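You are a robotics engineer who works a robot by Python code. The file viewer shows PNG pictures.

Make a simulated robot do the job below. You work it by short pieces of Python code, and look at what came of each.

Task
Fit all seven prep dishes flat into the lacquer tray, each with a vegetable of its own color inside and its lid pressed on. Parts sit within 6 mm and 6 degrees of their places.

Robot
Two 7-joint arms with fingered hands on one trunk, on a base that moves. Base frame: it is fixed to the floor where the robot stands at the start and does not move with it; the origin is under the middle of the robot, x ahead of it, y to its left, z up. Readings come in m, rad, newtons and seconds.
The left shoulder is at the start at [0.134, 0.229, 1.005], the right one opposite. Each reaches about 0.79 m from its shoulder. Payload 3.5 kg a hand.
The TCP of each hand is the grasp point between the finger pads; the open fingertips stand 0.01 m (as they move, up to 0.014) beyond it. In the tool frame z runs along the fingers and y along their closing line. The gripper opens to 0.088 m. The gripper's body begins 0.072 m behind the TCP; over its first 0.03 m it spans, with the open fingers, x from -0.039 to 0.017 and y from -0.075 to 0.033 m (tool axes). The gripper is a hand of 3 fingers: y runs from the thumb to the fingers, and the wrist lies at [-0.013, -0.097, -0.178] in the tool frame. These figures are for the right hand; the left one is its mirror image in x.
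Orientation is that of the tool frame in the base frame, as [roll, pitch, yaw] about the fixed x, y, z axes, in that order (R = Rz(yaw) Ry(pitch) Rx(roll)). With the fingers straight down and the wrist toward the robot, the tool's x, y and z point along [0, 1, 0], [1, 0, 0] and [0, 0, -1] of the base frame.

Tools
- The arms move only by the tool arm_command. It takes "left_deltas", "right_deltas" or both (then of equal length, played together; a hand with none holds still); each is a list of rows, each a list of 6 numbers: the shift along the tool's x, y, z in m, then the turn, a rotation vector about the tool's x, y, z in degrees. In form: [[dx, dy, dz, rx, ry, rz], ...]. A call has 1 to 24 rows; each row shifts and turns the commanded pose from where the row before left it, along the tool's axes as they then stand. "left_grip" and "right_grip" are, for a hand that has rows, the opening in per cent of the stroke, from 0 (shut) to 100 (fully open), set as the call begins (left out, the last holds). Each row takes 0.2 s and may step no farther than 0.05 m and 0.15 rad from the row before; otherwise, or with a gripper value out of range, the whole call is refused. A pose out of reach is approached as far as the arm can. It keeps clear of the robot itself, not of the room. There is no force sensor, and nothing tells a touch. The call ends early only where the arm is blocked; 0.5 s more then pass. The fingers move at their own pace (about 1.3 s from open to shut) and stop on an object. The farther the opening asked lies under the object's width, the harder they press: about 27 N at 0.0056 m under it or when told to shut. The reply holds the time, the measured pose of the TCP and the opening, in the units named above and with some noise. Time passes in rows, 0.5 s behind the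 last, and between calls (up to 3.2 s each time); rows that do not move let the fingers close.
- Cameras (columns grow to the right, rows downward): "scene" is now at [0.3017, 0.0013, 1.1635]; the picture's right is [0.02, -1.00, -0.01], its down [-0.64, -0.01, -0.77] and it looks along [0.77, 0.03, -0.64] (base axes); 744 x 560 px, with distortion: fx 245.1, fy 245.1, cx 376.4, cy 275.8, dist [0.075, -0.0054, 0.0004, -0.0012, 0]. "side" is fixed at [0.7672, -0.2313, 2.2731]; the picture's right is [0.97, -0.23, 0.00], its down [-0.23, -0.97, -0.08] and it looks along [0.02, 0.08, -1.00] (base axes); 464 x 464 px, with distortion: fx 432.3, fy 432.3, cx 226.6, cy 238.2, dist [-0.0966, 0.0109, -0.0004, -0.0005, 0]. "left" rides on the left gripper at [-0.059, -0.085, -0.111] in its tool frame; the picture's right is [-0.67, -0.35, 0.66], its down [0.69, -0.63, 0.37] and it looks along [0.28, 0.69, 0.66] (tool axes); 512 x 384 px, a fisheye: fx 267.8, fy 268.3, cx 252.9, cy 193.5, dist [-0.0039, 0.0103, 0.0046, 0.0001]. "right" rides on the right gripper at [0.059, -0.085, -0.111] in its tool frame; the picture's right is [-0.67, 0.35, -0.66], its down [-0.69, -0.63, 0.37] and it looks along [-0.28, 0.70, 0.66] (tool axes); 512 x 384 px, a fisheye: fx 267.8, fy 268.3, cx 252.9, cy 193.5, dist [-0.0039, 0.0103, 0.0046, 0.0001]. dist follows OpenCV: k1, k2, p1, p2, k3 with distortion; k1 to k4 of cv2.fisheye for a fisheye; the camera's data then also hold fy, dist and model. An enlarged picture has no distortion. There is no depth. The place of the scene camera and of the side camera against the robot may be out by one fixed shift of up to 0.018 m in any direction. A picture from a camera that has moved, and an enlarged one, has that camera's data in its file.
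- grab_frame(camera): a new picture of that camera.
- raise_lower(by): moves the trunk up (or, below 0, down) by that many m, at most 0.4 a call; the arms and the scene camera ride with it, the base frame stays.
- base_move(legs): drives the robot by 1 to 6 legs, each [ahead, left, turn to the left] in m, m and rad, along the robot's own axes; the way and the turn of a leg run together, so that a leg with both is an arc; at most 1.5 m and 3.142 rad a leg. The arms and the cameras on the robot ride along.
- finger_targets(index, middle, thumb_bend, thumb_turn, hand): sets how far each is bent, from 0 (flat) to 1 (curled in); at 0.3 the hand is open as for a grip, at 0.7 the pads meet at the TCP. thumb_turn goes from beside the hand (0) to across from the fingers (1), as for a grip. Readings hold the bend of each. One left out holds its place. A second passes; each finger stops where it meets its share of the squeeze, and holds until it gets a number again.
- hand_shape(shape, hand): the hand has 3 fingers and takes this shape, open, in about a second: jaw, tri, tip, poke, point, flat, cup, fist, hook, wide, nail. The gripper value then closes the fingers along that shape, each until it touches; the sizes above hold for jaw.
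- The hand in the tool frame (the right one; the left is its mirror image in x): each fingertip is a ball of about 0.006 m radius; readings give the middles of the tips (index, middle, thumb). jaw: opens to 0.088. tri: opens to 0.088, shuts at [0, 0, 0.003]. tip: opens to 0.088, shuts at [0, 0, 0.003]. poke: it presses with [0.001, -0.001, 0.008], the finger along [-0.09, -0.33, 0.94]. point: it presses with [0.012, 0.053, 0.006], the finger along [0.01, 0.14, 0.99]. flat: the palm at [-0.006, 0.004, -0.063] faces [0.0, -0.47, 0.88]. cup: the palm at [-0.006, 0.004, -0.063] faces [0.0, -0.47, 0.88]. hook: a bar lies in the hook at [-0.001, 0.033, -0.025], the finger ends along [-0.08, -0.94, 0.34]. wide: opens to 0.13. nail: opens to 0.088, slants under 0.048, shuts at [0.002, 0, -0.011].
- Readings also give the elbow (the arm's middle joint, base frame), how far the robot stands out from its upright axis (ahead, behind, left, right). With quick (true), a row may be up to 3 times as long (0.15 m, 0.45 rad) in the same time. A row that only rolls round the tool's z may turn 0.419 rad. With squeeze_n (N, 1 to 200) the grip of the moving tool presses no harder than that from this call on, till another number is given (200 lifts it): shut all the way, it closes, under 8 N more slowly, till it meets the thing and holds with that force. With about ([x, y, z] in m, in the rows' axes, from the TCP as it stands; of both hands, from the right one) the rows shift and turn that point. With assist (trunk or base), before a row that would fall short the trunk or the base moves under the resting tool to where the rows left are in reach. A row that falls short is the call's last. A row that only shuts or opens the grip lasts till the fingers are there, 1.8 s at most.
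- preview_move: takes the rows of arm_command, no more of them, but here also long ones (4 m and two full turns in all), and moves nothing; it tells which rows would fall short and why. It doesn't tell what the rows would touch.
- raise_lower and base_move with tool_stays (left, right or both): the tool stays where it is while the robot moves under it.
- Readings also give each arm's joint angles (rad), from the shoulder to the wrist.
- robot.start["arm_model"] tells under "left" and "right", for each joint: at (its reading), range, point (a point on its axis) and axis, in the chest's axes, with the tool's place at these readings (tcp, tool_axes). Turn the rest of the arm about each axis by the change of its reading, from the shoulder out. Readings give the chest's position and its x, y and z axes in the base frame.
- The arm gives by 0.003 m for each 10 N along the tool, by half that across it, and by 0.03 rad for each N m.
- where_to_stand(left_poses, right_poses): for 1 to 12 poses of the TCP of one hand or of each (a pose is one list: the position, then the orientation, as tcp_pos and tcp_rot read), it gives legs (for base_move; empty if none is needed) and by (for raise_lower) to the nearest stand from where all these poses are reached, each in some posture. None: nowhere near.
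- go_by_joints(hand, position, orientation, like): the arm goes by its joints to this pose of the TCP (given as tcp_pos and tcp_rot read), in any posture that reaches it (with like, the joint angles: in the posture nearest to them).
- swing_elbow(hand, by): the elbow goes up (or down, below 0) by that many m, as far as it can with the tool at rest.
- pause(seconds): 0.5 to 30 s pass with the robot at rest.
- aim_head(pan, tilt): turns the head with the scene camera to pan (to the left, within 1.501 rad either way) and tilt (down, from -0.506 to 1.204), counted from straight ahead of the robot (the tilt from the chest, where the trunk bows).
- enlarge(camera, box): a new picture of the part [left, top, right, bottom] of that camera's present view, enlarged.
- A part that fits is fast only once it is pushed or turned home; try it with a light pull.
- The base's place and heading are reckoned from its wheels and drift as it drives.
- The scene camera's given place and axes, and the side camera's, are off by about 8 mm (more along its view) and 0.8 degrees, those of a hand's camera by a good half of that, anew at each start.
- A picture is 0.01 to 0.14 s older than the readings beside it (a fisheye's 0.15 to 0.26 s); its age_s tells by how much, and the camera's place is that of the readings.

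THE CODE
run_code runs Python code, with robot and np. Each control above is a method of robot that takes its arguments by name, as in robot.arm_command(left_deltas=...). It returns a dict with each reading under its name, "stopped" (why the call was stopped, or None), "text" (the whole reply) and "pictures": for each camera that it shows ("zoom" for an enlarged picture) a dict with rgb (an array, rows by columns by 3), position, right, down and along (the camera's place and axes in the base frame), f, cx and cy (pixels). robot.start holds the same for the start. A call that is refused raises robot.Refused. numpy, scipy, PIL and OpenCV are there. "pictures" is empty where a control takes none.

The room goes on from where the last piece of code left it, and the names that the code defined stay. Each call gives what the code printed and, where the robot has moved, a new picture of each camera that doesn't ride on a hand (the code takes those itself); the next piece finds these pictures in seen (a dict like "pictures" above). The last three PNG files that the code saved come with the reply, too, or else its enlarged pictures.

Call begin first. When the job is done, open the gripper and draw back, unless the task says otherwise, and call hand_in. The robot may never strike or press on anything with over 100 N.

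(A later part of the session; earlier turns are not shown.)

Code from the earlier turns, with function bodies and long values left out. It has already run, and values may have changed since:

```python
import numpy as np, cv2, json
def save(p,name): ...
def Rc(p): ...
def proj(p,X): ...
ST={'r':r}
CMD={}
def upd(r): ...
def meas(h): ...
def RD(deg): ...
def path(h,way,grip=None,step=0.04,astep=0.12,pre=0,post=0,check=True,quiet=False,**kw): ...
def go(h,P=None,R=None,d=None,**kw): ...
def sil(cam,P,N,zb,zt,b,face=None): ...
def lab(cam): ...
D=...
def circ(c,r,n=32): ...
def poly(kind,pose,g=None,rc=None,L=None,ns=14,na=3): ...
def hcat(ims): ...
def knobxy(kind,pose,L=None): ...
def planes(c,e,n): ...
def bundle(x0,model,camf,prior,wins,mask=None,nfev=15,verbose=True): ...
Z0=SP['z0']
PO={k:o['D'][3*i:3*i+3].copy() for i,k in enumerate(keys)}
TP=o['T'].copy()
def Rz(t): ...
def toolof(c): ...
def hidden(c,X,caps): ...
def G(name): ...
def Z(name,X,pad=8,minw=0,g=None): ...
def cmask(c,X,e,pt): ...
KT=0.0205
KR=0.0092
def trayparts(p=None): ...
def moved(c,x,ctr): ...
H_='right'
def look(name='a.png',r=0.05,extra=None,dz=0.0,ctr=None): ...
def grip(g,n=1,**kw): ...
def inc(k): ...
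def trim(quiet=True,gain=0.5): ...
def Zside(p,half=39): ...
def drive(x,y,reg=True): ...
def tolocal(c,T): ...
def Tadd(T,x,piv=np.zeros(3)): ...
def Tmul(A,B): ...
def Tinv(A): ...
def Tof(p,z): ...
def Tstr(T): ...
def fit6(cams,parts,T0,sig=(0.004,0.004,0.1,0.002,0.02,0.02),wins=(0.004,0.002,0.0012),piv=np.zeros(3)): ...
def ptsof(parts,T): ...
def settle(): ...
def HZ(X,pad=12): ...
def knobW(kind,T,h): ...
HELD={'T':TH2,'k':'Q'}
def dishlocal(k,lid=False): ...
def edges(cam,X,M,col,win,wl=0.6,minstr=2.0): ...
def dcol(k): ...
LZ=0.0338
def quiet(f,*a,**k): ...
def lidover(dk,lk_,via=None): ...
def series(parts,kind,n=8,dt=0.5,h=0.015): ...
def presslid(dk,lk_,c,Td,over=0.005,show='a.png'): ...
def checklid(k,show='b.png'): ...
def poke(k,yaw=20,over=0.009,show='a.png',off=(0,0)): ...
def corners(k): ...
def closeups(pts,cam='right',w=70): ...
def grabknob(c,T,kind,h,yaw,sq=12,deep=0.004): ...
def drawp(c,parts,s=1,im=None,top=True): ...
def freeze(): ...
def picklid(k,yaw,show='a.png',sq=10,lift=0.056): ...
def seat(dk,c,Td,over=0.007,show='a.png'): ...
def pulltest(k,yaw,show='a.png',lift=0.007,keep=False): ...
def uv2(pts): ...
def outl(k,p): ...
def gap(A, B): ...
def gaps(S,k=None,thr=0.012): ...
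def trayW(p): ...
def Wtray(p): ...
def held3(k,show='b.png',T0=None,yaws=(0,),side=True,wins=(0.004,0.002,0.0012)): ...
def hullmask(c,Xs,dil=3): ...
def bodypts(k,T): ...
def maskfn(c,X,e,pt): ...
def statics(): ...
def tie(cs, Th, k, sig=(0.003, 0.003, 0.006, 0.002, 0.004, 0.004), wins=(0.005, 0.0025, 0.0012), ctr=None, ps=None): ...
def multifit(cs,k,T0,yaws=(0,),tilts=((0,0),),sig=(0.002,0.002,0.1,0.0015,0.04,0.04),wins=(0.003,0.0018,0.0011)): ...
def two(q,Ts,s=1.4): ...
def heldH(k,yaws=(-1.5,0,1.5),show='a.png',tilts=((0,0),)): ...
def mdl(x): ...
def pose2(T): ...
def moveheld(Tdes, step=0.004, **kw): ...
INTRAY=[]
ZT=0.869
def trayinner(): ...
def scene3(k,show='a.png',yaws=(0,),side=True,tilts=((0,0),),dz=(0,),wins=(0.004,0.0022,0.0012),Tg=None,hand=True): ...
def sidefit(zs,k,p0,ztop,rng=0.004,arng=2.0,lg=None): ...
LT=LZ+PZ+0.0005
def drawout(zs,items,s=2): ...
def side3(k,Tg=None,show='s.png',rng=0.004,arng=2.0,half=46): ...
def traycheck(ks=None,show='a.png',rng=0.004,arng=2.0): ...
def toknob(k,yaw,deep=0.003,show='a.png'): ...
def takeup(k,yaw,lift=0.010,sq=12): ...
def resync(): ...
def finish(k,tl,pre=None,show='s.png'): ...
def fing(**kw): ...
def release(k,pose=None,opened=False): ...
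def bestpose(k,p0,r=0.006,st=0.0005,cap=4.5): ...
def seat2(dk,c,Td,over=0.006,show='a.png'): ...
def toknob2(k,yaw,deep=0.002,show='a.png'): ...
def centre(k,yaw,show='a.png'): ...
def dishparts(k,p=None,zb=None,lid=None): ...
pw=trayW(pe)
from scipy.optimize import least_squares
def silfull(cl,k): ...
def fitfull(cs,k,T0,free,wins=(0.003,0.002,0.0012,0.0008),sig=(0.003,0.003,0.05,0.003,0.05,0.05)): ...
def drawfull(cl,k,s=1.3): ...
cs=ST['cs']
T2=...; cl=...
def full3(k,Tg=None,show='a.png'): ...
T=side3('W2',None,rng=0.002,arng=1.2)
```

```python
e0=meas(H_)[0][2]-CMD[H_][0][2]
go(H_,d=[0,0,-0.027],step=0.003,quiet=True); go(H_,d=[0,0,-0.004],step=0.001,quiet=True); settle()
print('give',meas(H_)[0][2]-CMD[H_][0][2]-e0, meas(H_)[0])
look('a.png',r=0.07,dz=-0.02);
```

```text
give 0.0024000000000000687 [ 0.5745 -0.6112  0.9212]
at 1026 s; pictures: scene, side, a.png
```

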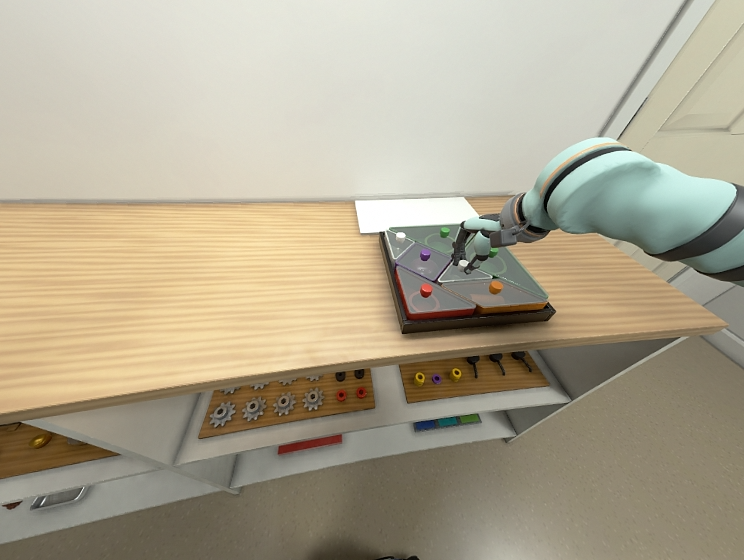

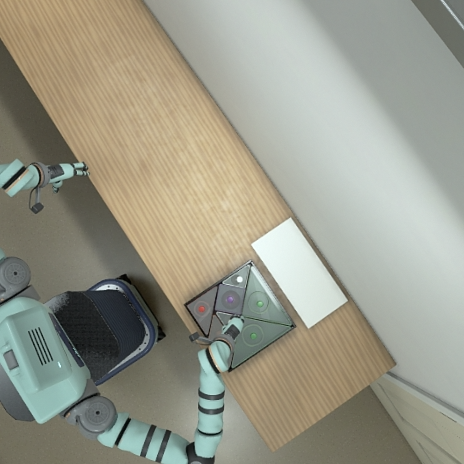

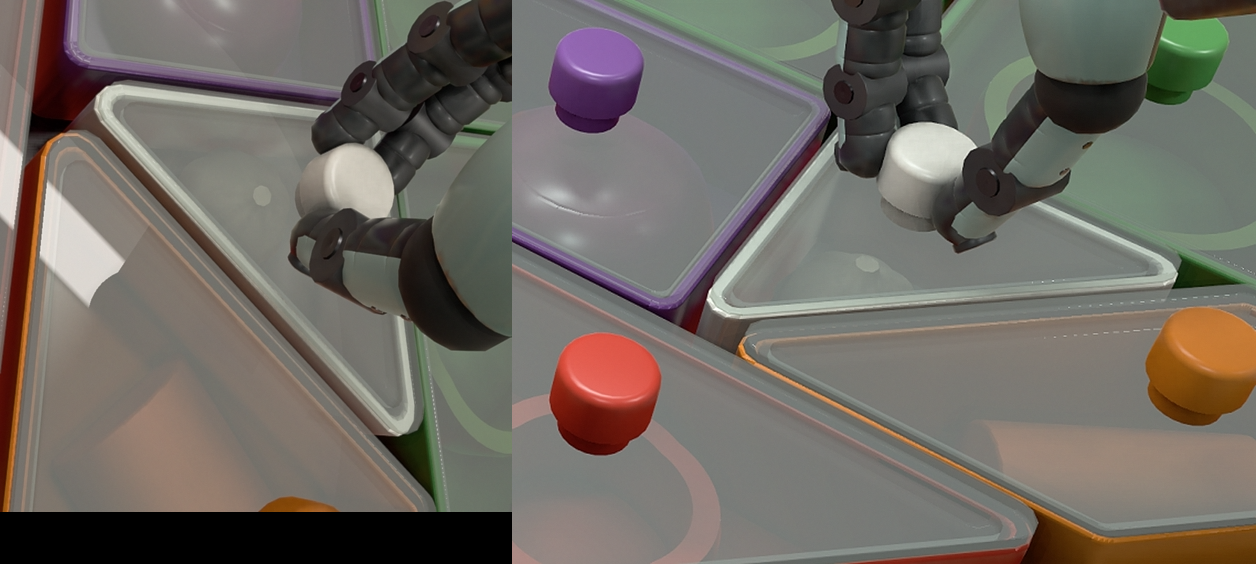

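```python
go(H_,d=[0,0,0.001],quiet=True); fing(thumb_bend=0.57); fing(index=0.57,middle=0.57)
release('W2',pw,True)
go(H_,[0.56,-0.83,1.0],10,quiet=True); settle()
traycheck(show='a.png')
X=np.array([[TP[0]+a*0.135,TP[1]+b*0.135,z] for a in (-1,1) for b in (-1,1) for z in (Z0,Z0+0.06)]); save(Z('scene',X,4,60),'b.png')
```

```text
fingers [0.65, 0.67, 0.55, 1.0] [[0.008, 0.0097, 0.0042], [-0.0064, 0.0097, 0.0039], [0.0012, -0.0227, 0.0019]]
fingers [0.55, 0.56, 0.56, 1.0] [[0.0048, 0.0202, 0.0039], [-0.0099, 0.021, 0.0035], [0.0012, -0.0227, 0.0019]]
grip 42 w 0.0365 tips [[0.0069, 0.0248, 0.0026], [-0.0078, 0.0236, 0.0033], [0.0004, -0.0248, 0.0028]]
G2 [81.6 -1.9] 179.9 off nominal [ 1.6 -1.9] moved [0.1 0.3] score 24/132
G1 [  0.3 -82.1] 90.0 off nominal [ 0.3 -2.1] moved [ 0.1 -0.1] score 24/132
W1 [ 62.  101.1] -90.2 off nominal [2.  1.1] moved [ 0.1 -0.1] score 25/132
R [-81.2  80.9] 135.0 off nominal [-1.2  0.9] moved [ 0.  -0.1] score 23/132
O [-91.3 -31.5] 90.1 off nominal [-1.3 -1.5] moved [0. 0.] score 21/176
Q [ 2.7 60.7] 45.6 off nominal [2.7 0.7] moved [0. 0.] score 23/176
W2 [-41.7  -0.4] -1.4 off nominal [-1.7 -0.4] moved [-2.2 -0.9] score 25/132
{'G2|far': 0.1, 'G2|W1': 3.6, 'G2|Q': 2.4, 'G1|right': -0.4, 'G1|G2': 2.8, 'G1|O': 3.3, 'G1|W2': 3.9, 'W1|left': 0.5, 'R|near': 0.5, 'R|left': 0.8, 'O|near': 0.4, 'O|R': 3.4, 'O|W2': 0.3, 'Q|left': 3.5, 'Q|W1': 1.2, 'Q|R': 4.5, 'Q|W2': 4.4}
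at 1035 s; pictures: scene, side, a.png, b.png
```

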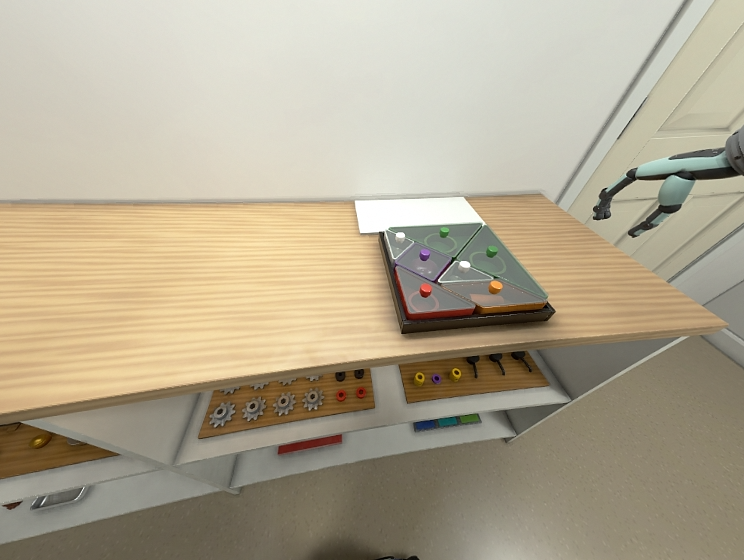

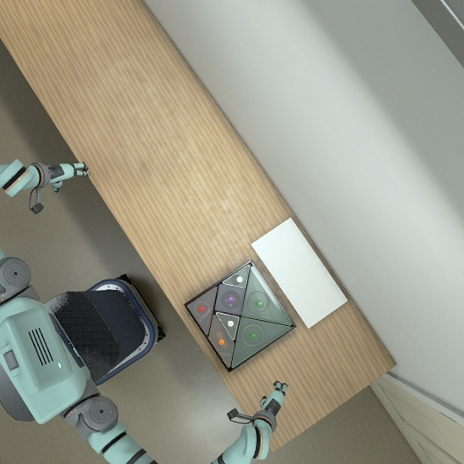

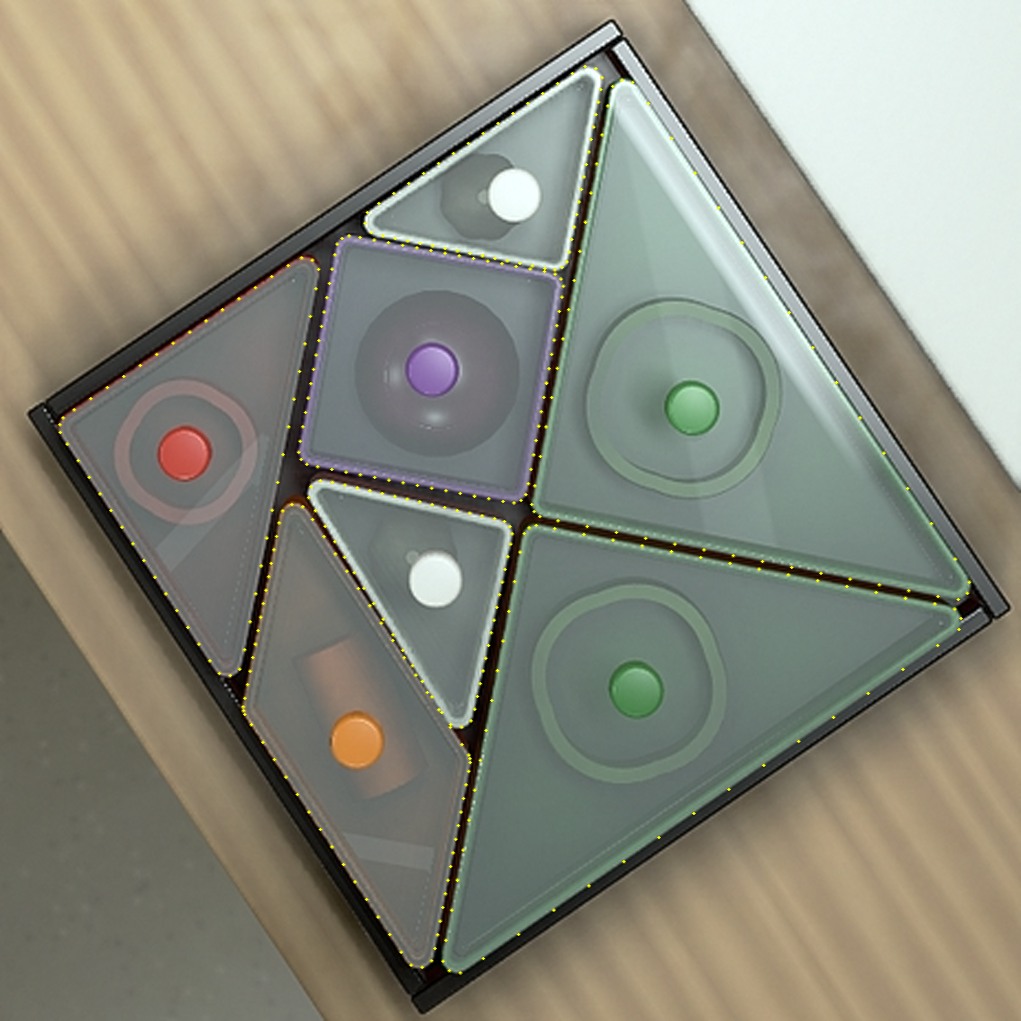

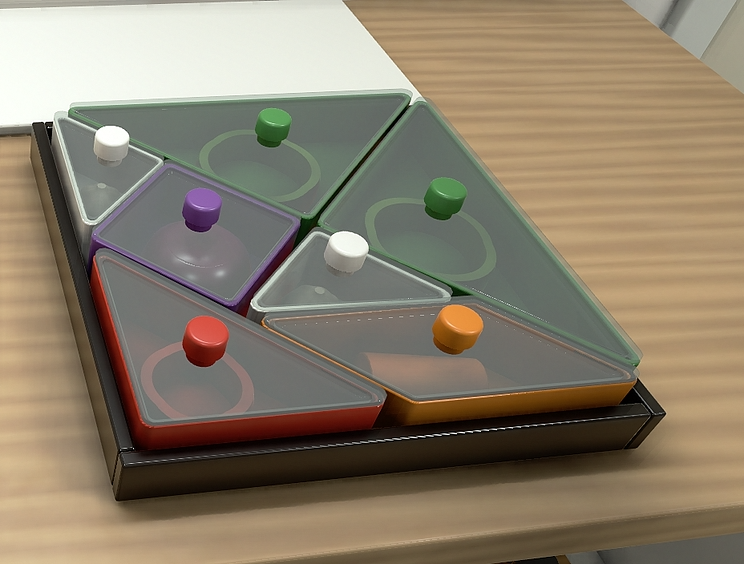

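```python
TIPO=np.array([0.001,-0.001,0.008])
def overknob(k,yaw):
    kt=np.r_[inc(k),ZT+LZ+KT]; P0=kt-RD(yaw)@TIPO
    path(H_,[(np.r_[P0[:2],max(0.965,CMD[H_][0][2])],yaw),(P0+[0,0,0.014],yaw)],quiet=True); trim(); settle()
    T0=Tof(PO[k],ZT); Pk,Nk=circ(knobxy(D[k][0],np.zeros(3)),KR,40); w=D[k][1]=='white'
    ps=[dict(P=Pk,N=Nk,zb=LZ+0.011,zt=LZ+KT,b=0.0015,col=None if w else 'c'+D[k][1],only='top',minstr=2.5 if w else 5,wl=0.5)]
    c=HZ(ptsof(ps,T0),25)
    try:
        T=quiet(fit6,[c],ps,T0,sig=(0.002,0.002,0.0005,0.0003,0.0005,0.0005),wins=(0.003,0.002,0.001)); d=knobW(D[k][0],T,LZ+KT)-RD(yaw)@TIPO-toolof(c)[0]
    except ValueError: d=np.zeros(3); T=T0
    print(k,'shift',(d[:2]*1000).round(1)); assert np.abs(d[:2]).max()<0.005
    go(H_,np.r_[CMD[H_][0][:2]+0.8*d[:2],P0[2]+0.002],step=0.005,quiet=True)
def where(k):
    G(H_); p,s_,n=sidefit(Zside(np.r_[PO[k][:2],Z0+0.04],42),k,PO[k],ZT+LT,0.003,1.6,lg=0.0011); return ((p-PO[k])[:2]*1000).round(1),round(float(np.degrees(p[2]-PO[k][2])),1),n
upd(robot.hand_shape(shape='poke',hand=H_)); print(ST['r']['right_fingertips'])
drive(0.06,-0.36); resync()
overknob('G2',20); settle(); z0=CMD[H_][0][2]
for dz in (0.002,0.002,0.0015,0.0015):
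    go(H_,d=[0,0,-dz],step=0.001,check=False,quiet=True)
    print('down %.1f'%((z0-CMD[H_][0][2])*1000),'err',((meas(H_)[0]-CMD[H_][0])*1000).round(1),ST['r']['right_fingertips'][0],where('G2'))
look('a.png',r=0.05);
```

```text
[[0.0007, 0.0045, 0.0042], [-0.008, -0.0035, -0.0379], [0.0102, 0.0011, -0.0306]]
register scene d(mm,mrad)= [ 0.4 -0.3  0.2 -1.2 -2.  -0.3] n=1660 med=0.36
base [ 0.0551 -0.358  -0.0083]

G2 shift [ 2.1 -2.7]
down 2.0 err [-0.4 -0.1  3.2] [0.0022, 0.0009, 0.0021] (array([-0.1, -0.3]), 0.0, 98)
down 4.0 err [-0.9 -0.1  5.2] [0.0022, 0.0009, 0.0021] (array([ 0. , -0.2]), 0.0, 99)
down 5.5 err [-1.4 -0.6  4.9] [0.0021, -0.0008, 0.002] (array([-0.1, -0.3]), 0.0, 100)
down 7.0 err [-1.  -0.5  6.3] [0.0021, -0.0008, 0.002] (array([-0.1, -0.1]), 0.0, 100)
at 1046 s; pictures: scene, side, a.png
```

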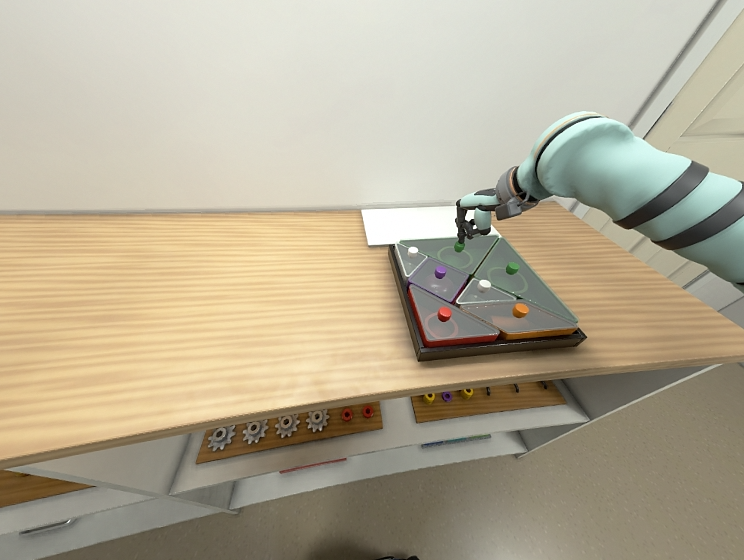

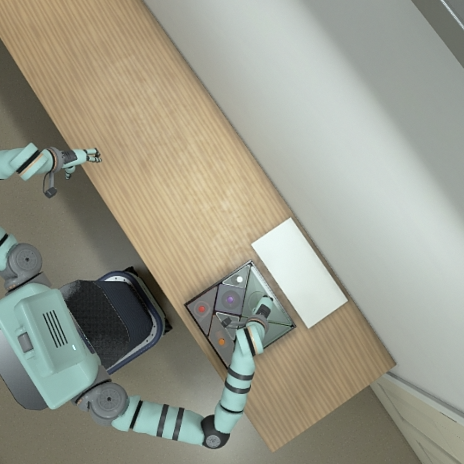

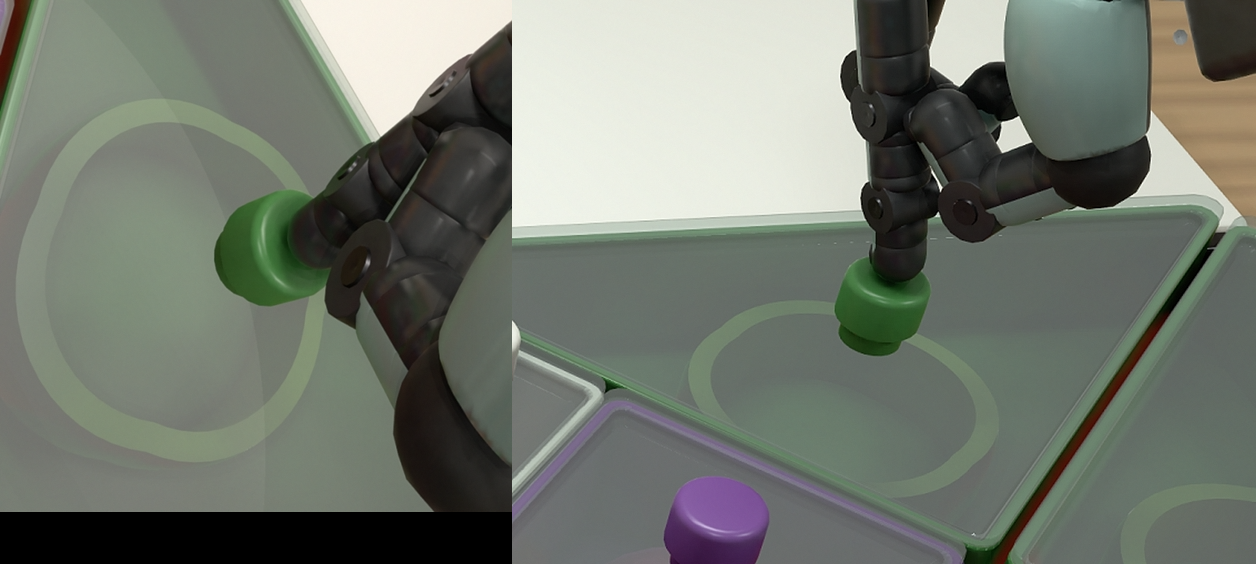

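```python
def off_():
    go(H_,d=[0,0,0.009],step=0.002,quiet=True); go(H_,d=[0,0,0.03],step=0.015,quiet=True)
off_()
TIPO=np.array([0.001,0.0,0.010])
def press(k,yaw):
    overknob(k,yaw); settle(); e0=(meas(H_)[0]-CMD[H_][0])[2]
    go(H_,d=[0,0,-0.0075],step=0.001,post=3,check=False,quiet=True)
    e1=(meas(H_)[0]-CMD[H_][0])[2]
    if e1<0.0048:
        go(H_,d=[0,0,-0.0012],step=0.001,post=2,check=False,quiet=True); e1=(meas(H_)[0]-CMD[H_][0])[2]
    print(k,'err before %.1f under load %.1f'%(e0*1000,e1*1000),ST['r']['right_fingertips'][0],where(k))
    im=look(None,r=0.035)[1]['rgb']; off_(); return im
ims=[press(k,20) for k in ('G1','O','R')]
save(hcat([cv2.resize(i,None,fx=0.7,fy=0.7) for i in ims]),'a.png')
```

```text
G1 shift [ 1.8 -0.7]
G1 err before -0.4 under load 5.6 [0.0024, 0.0011, 0.0022] (array([-0.1,  0.1]), -0.1, 90)

O shift [ 2.6 -3.1]
O err before -0.6 under load 5.7 [0.0019, -0.0003, 0.0011] (array([0. , 0.3]), 0.1, 112)

R shift [ 1.6 -2. ]
R err before 0.1 under load 5.4 [0.0019, -0.0015, 0.0022] (array([ 0. , -0.3]), -0.1, 86)
at 1075 s; pictures: scene, side, a.png
```

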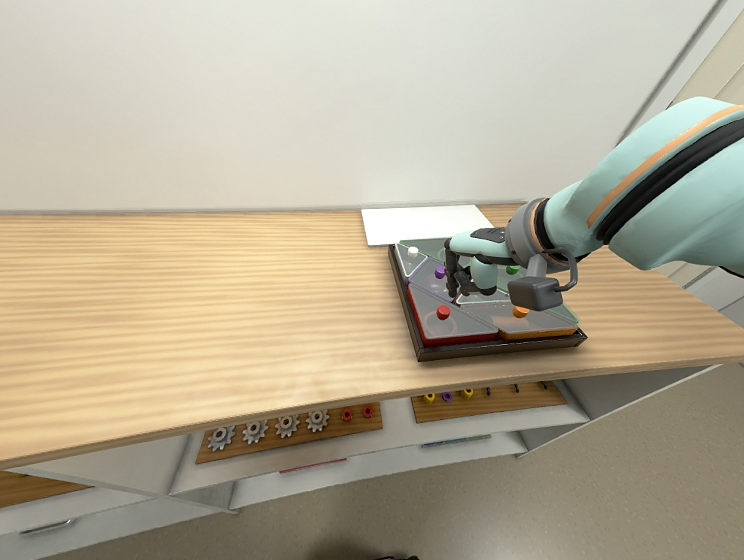

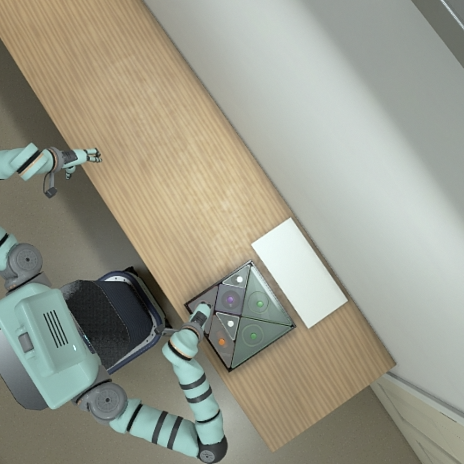

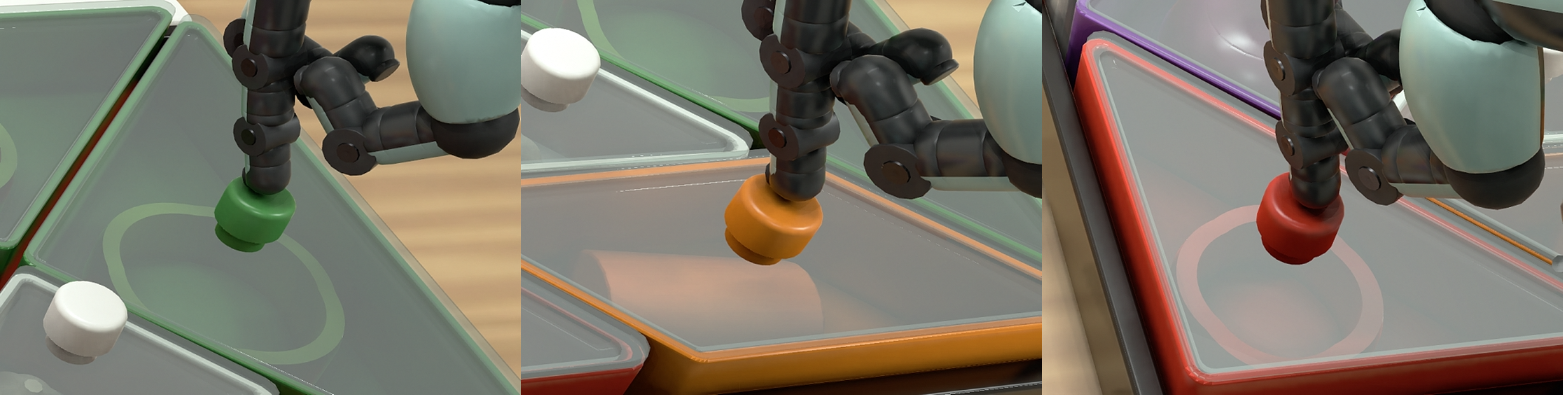

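```python
TIPO=np.array([0.0,0.0005,0.010])
ims=[press(k,20) for k in ('W2','Q','W1')]
save(hcat([cv2.resize(i,None,fx=0.7,fy=0.7) for i in ims]),'a.png')
```

```text
W2 shift [ 1.3 -1.5]
W2 err before -0.5 under load 5.8 [0.002, -0.0003, 0.0026] (array([-0.4,  0.7]), 1.1, 65)

Q shift [ 1.6 -1.7]
Q err before 1.2 under load 5.9 [0.0026, 0.0001, 0.0023] (array([ 0. , -0.1]), -0.1, 122)

W1 shift [ 1.6 -1.9]
W1 err before 0.0 under load 5.7 [0.0024, -0.0008, 0.0022] (array([-0.3,  0.6]), 0.1, 53)
at 1101 s; pictures: scene, side, a.png
```

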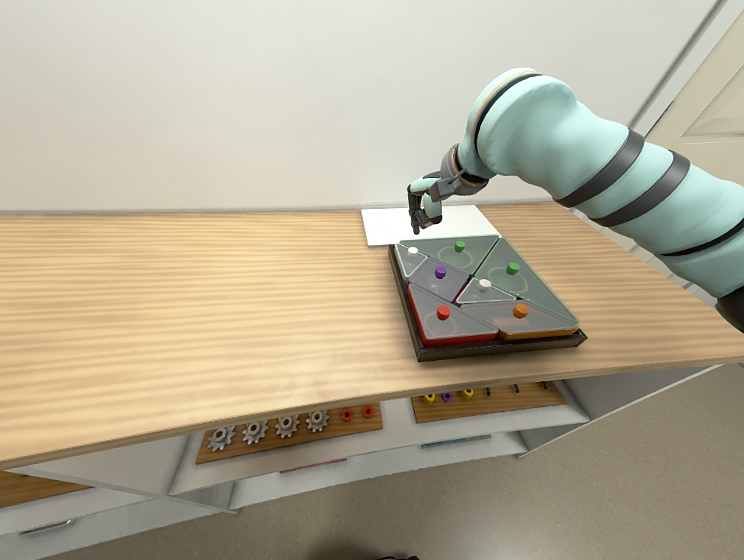

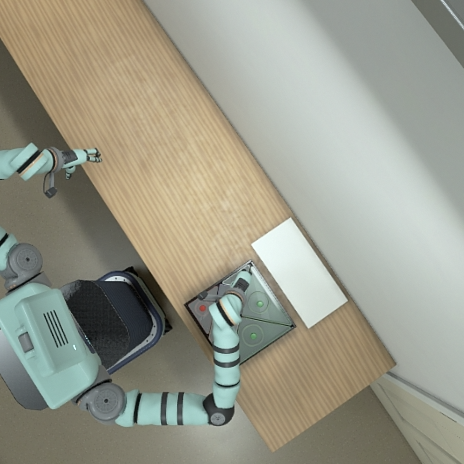

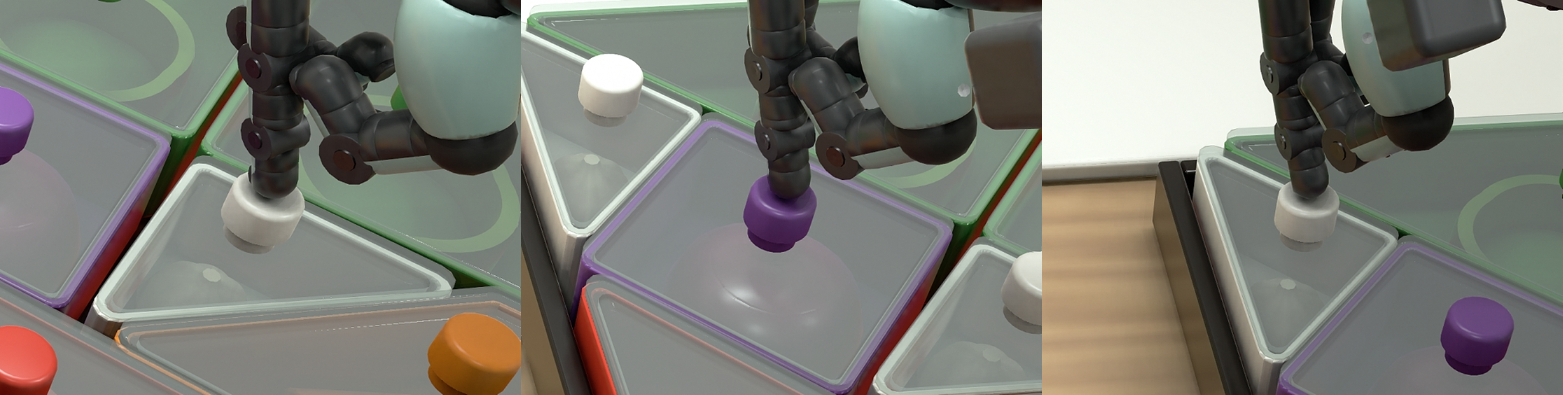

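```python
go(H_,d=[0,0,0.08],step=0.02,quiet=True)
upd(robot.hand_shape(shape='jaw',hand=H_)); grip(100,2,squeeze_n=200)
go(H_,[0.56,-0.86,1.08],10,quiet=True); upd(robot.pause(seconds=2))
traycheck(show='a.png')
X=np.array([[TP[0]+a*0.135,TP[1]+b*0.135,z] for a in (-1,1) for b in (-1,1) for z in (Z0,Z0+0.06)])
s=G('scene'); z=Z('scene',X,4,60); save(z,'b.png')
zt,st=tie([z,s],(np.r_[TP[:2],Z0],np.eye(3)),None)
for k in INTRAY:
    T0=Tof(PO[k],ZT); Pk,Nk=circ(knobxy(D[k][0],np.zeros(3)),KR,40); w=D[k][1]=='white'
    ps=[dict(P=Pk,N=Nk,zb=LZ+0.011,zt=LZ+KT,b=0.0015,col='bright' if w else 'c'+D[k][1],only='top',minstr=3,wl=0.6)]
    zk=Zside(np.r_[inc(k),0.92],39)
    T=quiet(fit6,[zt,zk],ps,T0,sig=(0.002,0.002,0.0005,0.003,0.0005,0.0005),wins=(0.003,0.002,0.001))
    print(k,'knob off (mm)',((T[0]-T0[0])*1000).round(1))
zs=Zside(np.r_[TP[:2],Z0+0.02],58); lab(zs); p0=TP.copy()
x=bundle(p0,lambda x:trayparts(x),lambda x:[zs],lambda x:(x-p0)/[0.02,0.02,0.3],(0.003,0.0015,0.001),cmask,verbose=False); print('tray moved',((x-p0)[:2]*1000).round(1),np.degrees(x[2]-p0[2]).round(2))
save(hcat([robot.start['pictures']['side']['rgb'],G('side')['rgb']]),'c.png')
```

```text
grip 100 w 0.0818 tips [[0.0055, 0.0478, 0.0028], [-0.0092, 0.0497, 0.003], [0.0001, -0.0505, 0.0012]]
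G2 [81.5 -2.2] 179.9 off nominal [ 1.5 -2.2] moved [-0.1 -0.3] score 24/132
G1 [  0.2 -82. ] 89.9 off nominal [ 0.2 -2. ] moved [-0.1  0.1] score 24/132
W1 [ 61.8 101.4] -89.5 off nominal [1.8 1.4] moved [-0.2  0.3] score 25/132
R [-77.5  81.4] 135.0 off nominal [2.5 1.4] moved [3.7 0.5] score 23/132
O [-91.2 -31.7] 90.0 off nominal [-1.2 -1.7] moved [ 0.1 -0.2] score 23/176
Q [ 3.2 60.4] 45.7 off nominal [3.2 0.4] moved [ 0.5 -0.3] score 23/176
W2 [-40.1  -0.9] -1.8 off nominal [-0.1 -0.9] moved [ 1.6 -0.5] score 25/132
{'G2|far': 0.2, 'G2|W1': 4.0, 'G2|Q': 1.9, 'G1|right': -0.4, 'G1|G2': 2.6, 'G1|O': 2.9, 'G1|W2': 2.2, 'W1|left': -0.0, 'R|near': 4.2, 'R|left': 0.3, 'O|near': 0.5, 'O|R': 1.4, 'O|W2': 1.5, 'Q|left': 3.8, 'Q|W1': 1.3, 'Q|R': 2.7, 'Q|W2': 3.4}
 tie scene [ 0.1 -0.3  0.2 -0.9 -4.4 -0.6] sd [0.2 0.1 0.7 0.2 1.  1. ] n=1387 med=0.39

G2 knob off (mm) [ 0.5 -0.2  0.3]

G1 knob off (mm) [ 0.1 -0.1  0.8]

W1 knob off (mm) [-0.2 -0.5  0.3]

R knob off (mm) [-0.2 -0.5  0.3]

O knob off (mm) [ 0.2 -0.3  0.7]

Q knob off (mm) [0.3 0.2 0.3]

W2 knob off (mm) [ 0.  -0.1  0.8]
tray moved [ 0.2 -0.1] 0.0
at 1114 s; pictures: scene, side, a.png, b.png, c.png
```

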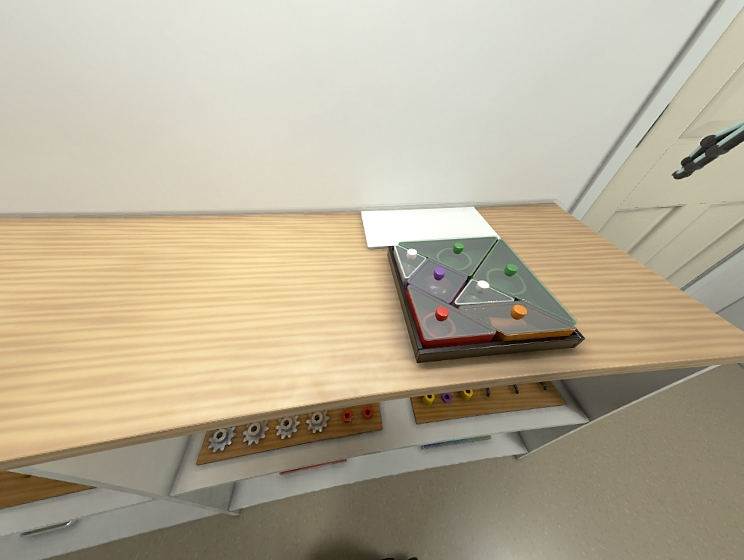

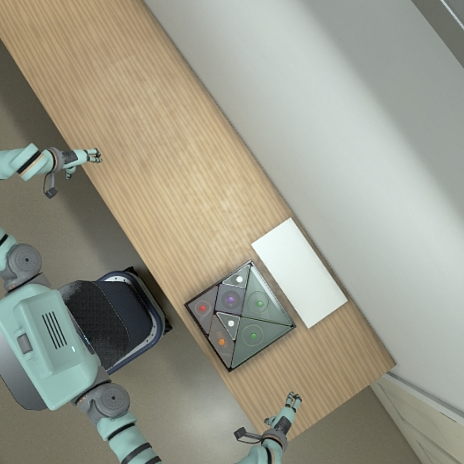

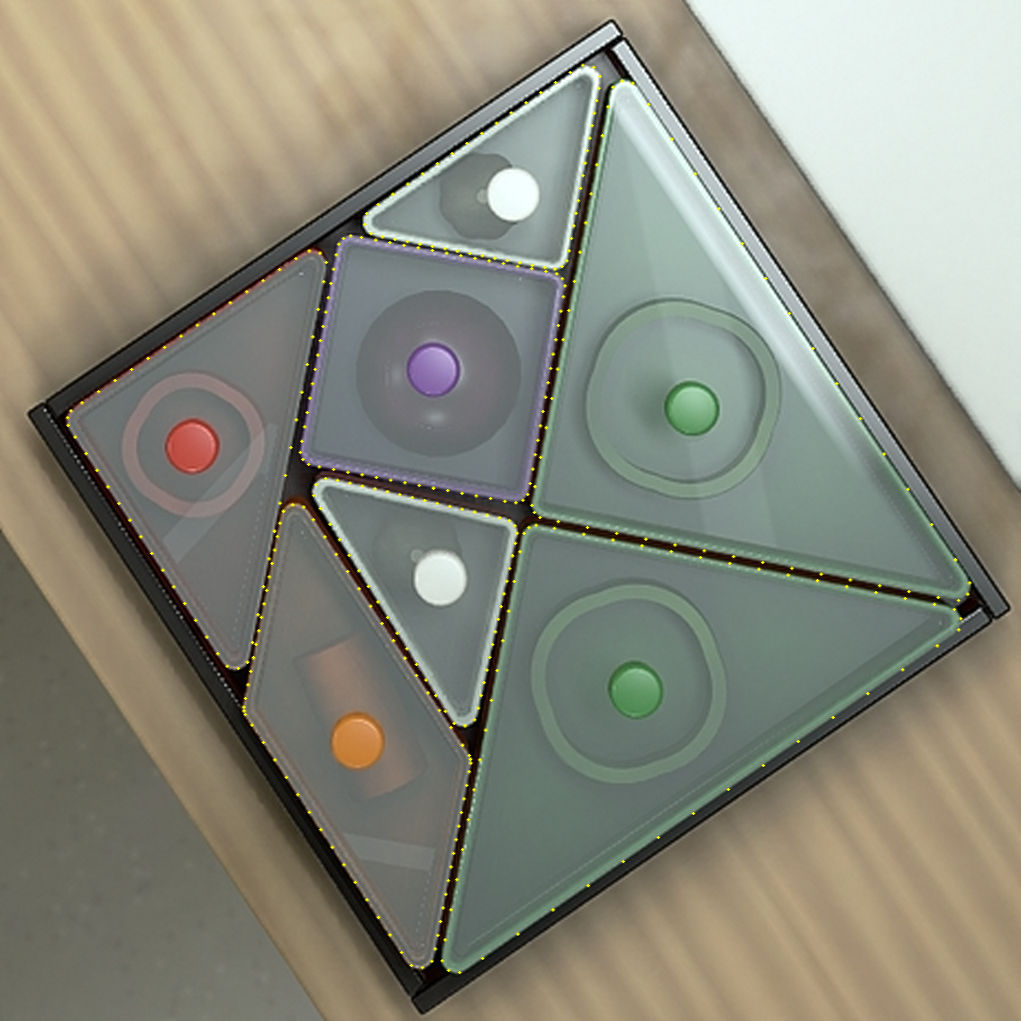

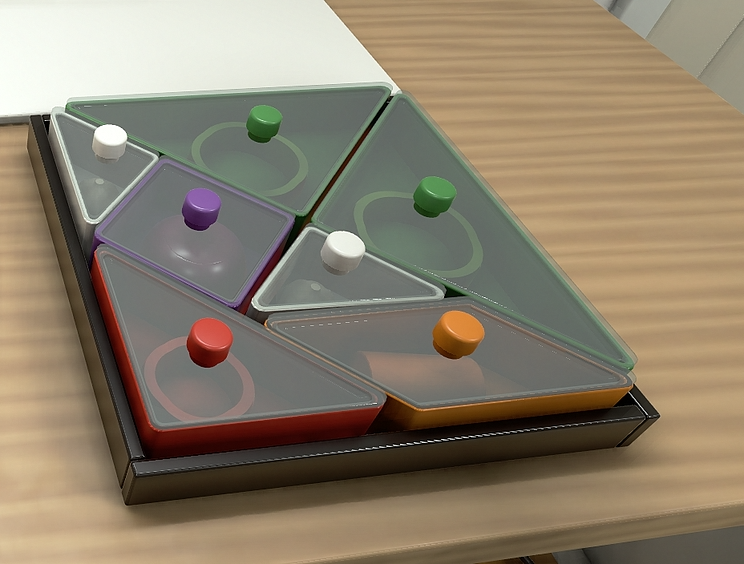

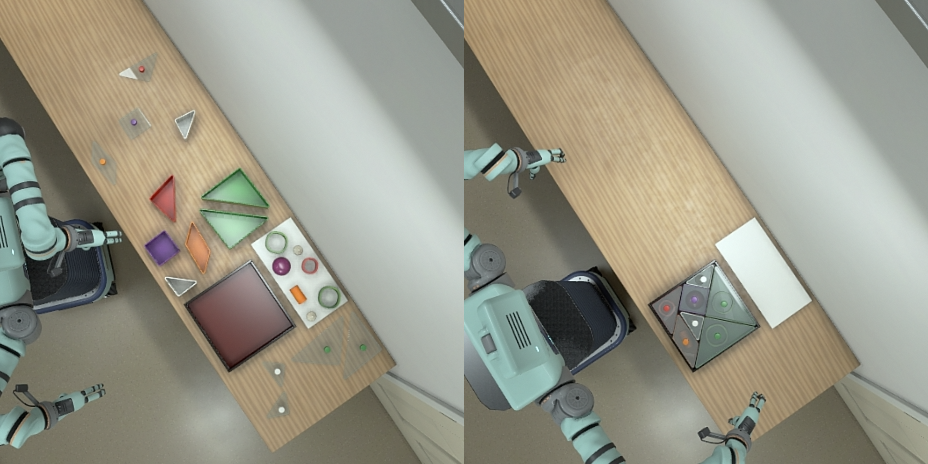

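Request:
hand_in()

```text
Handed in.
```

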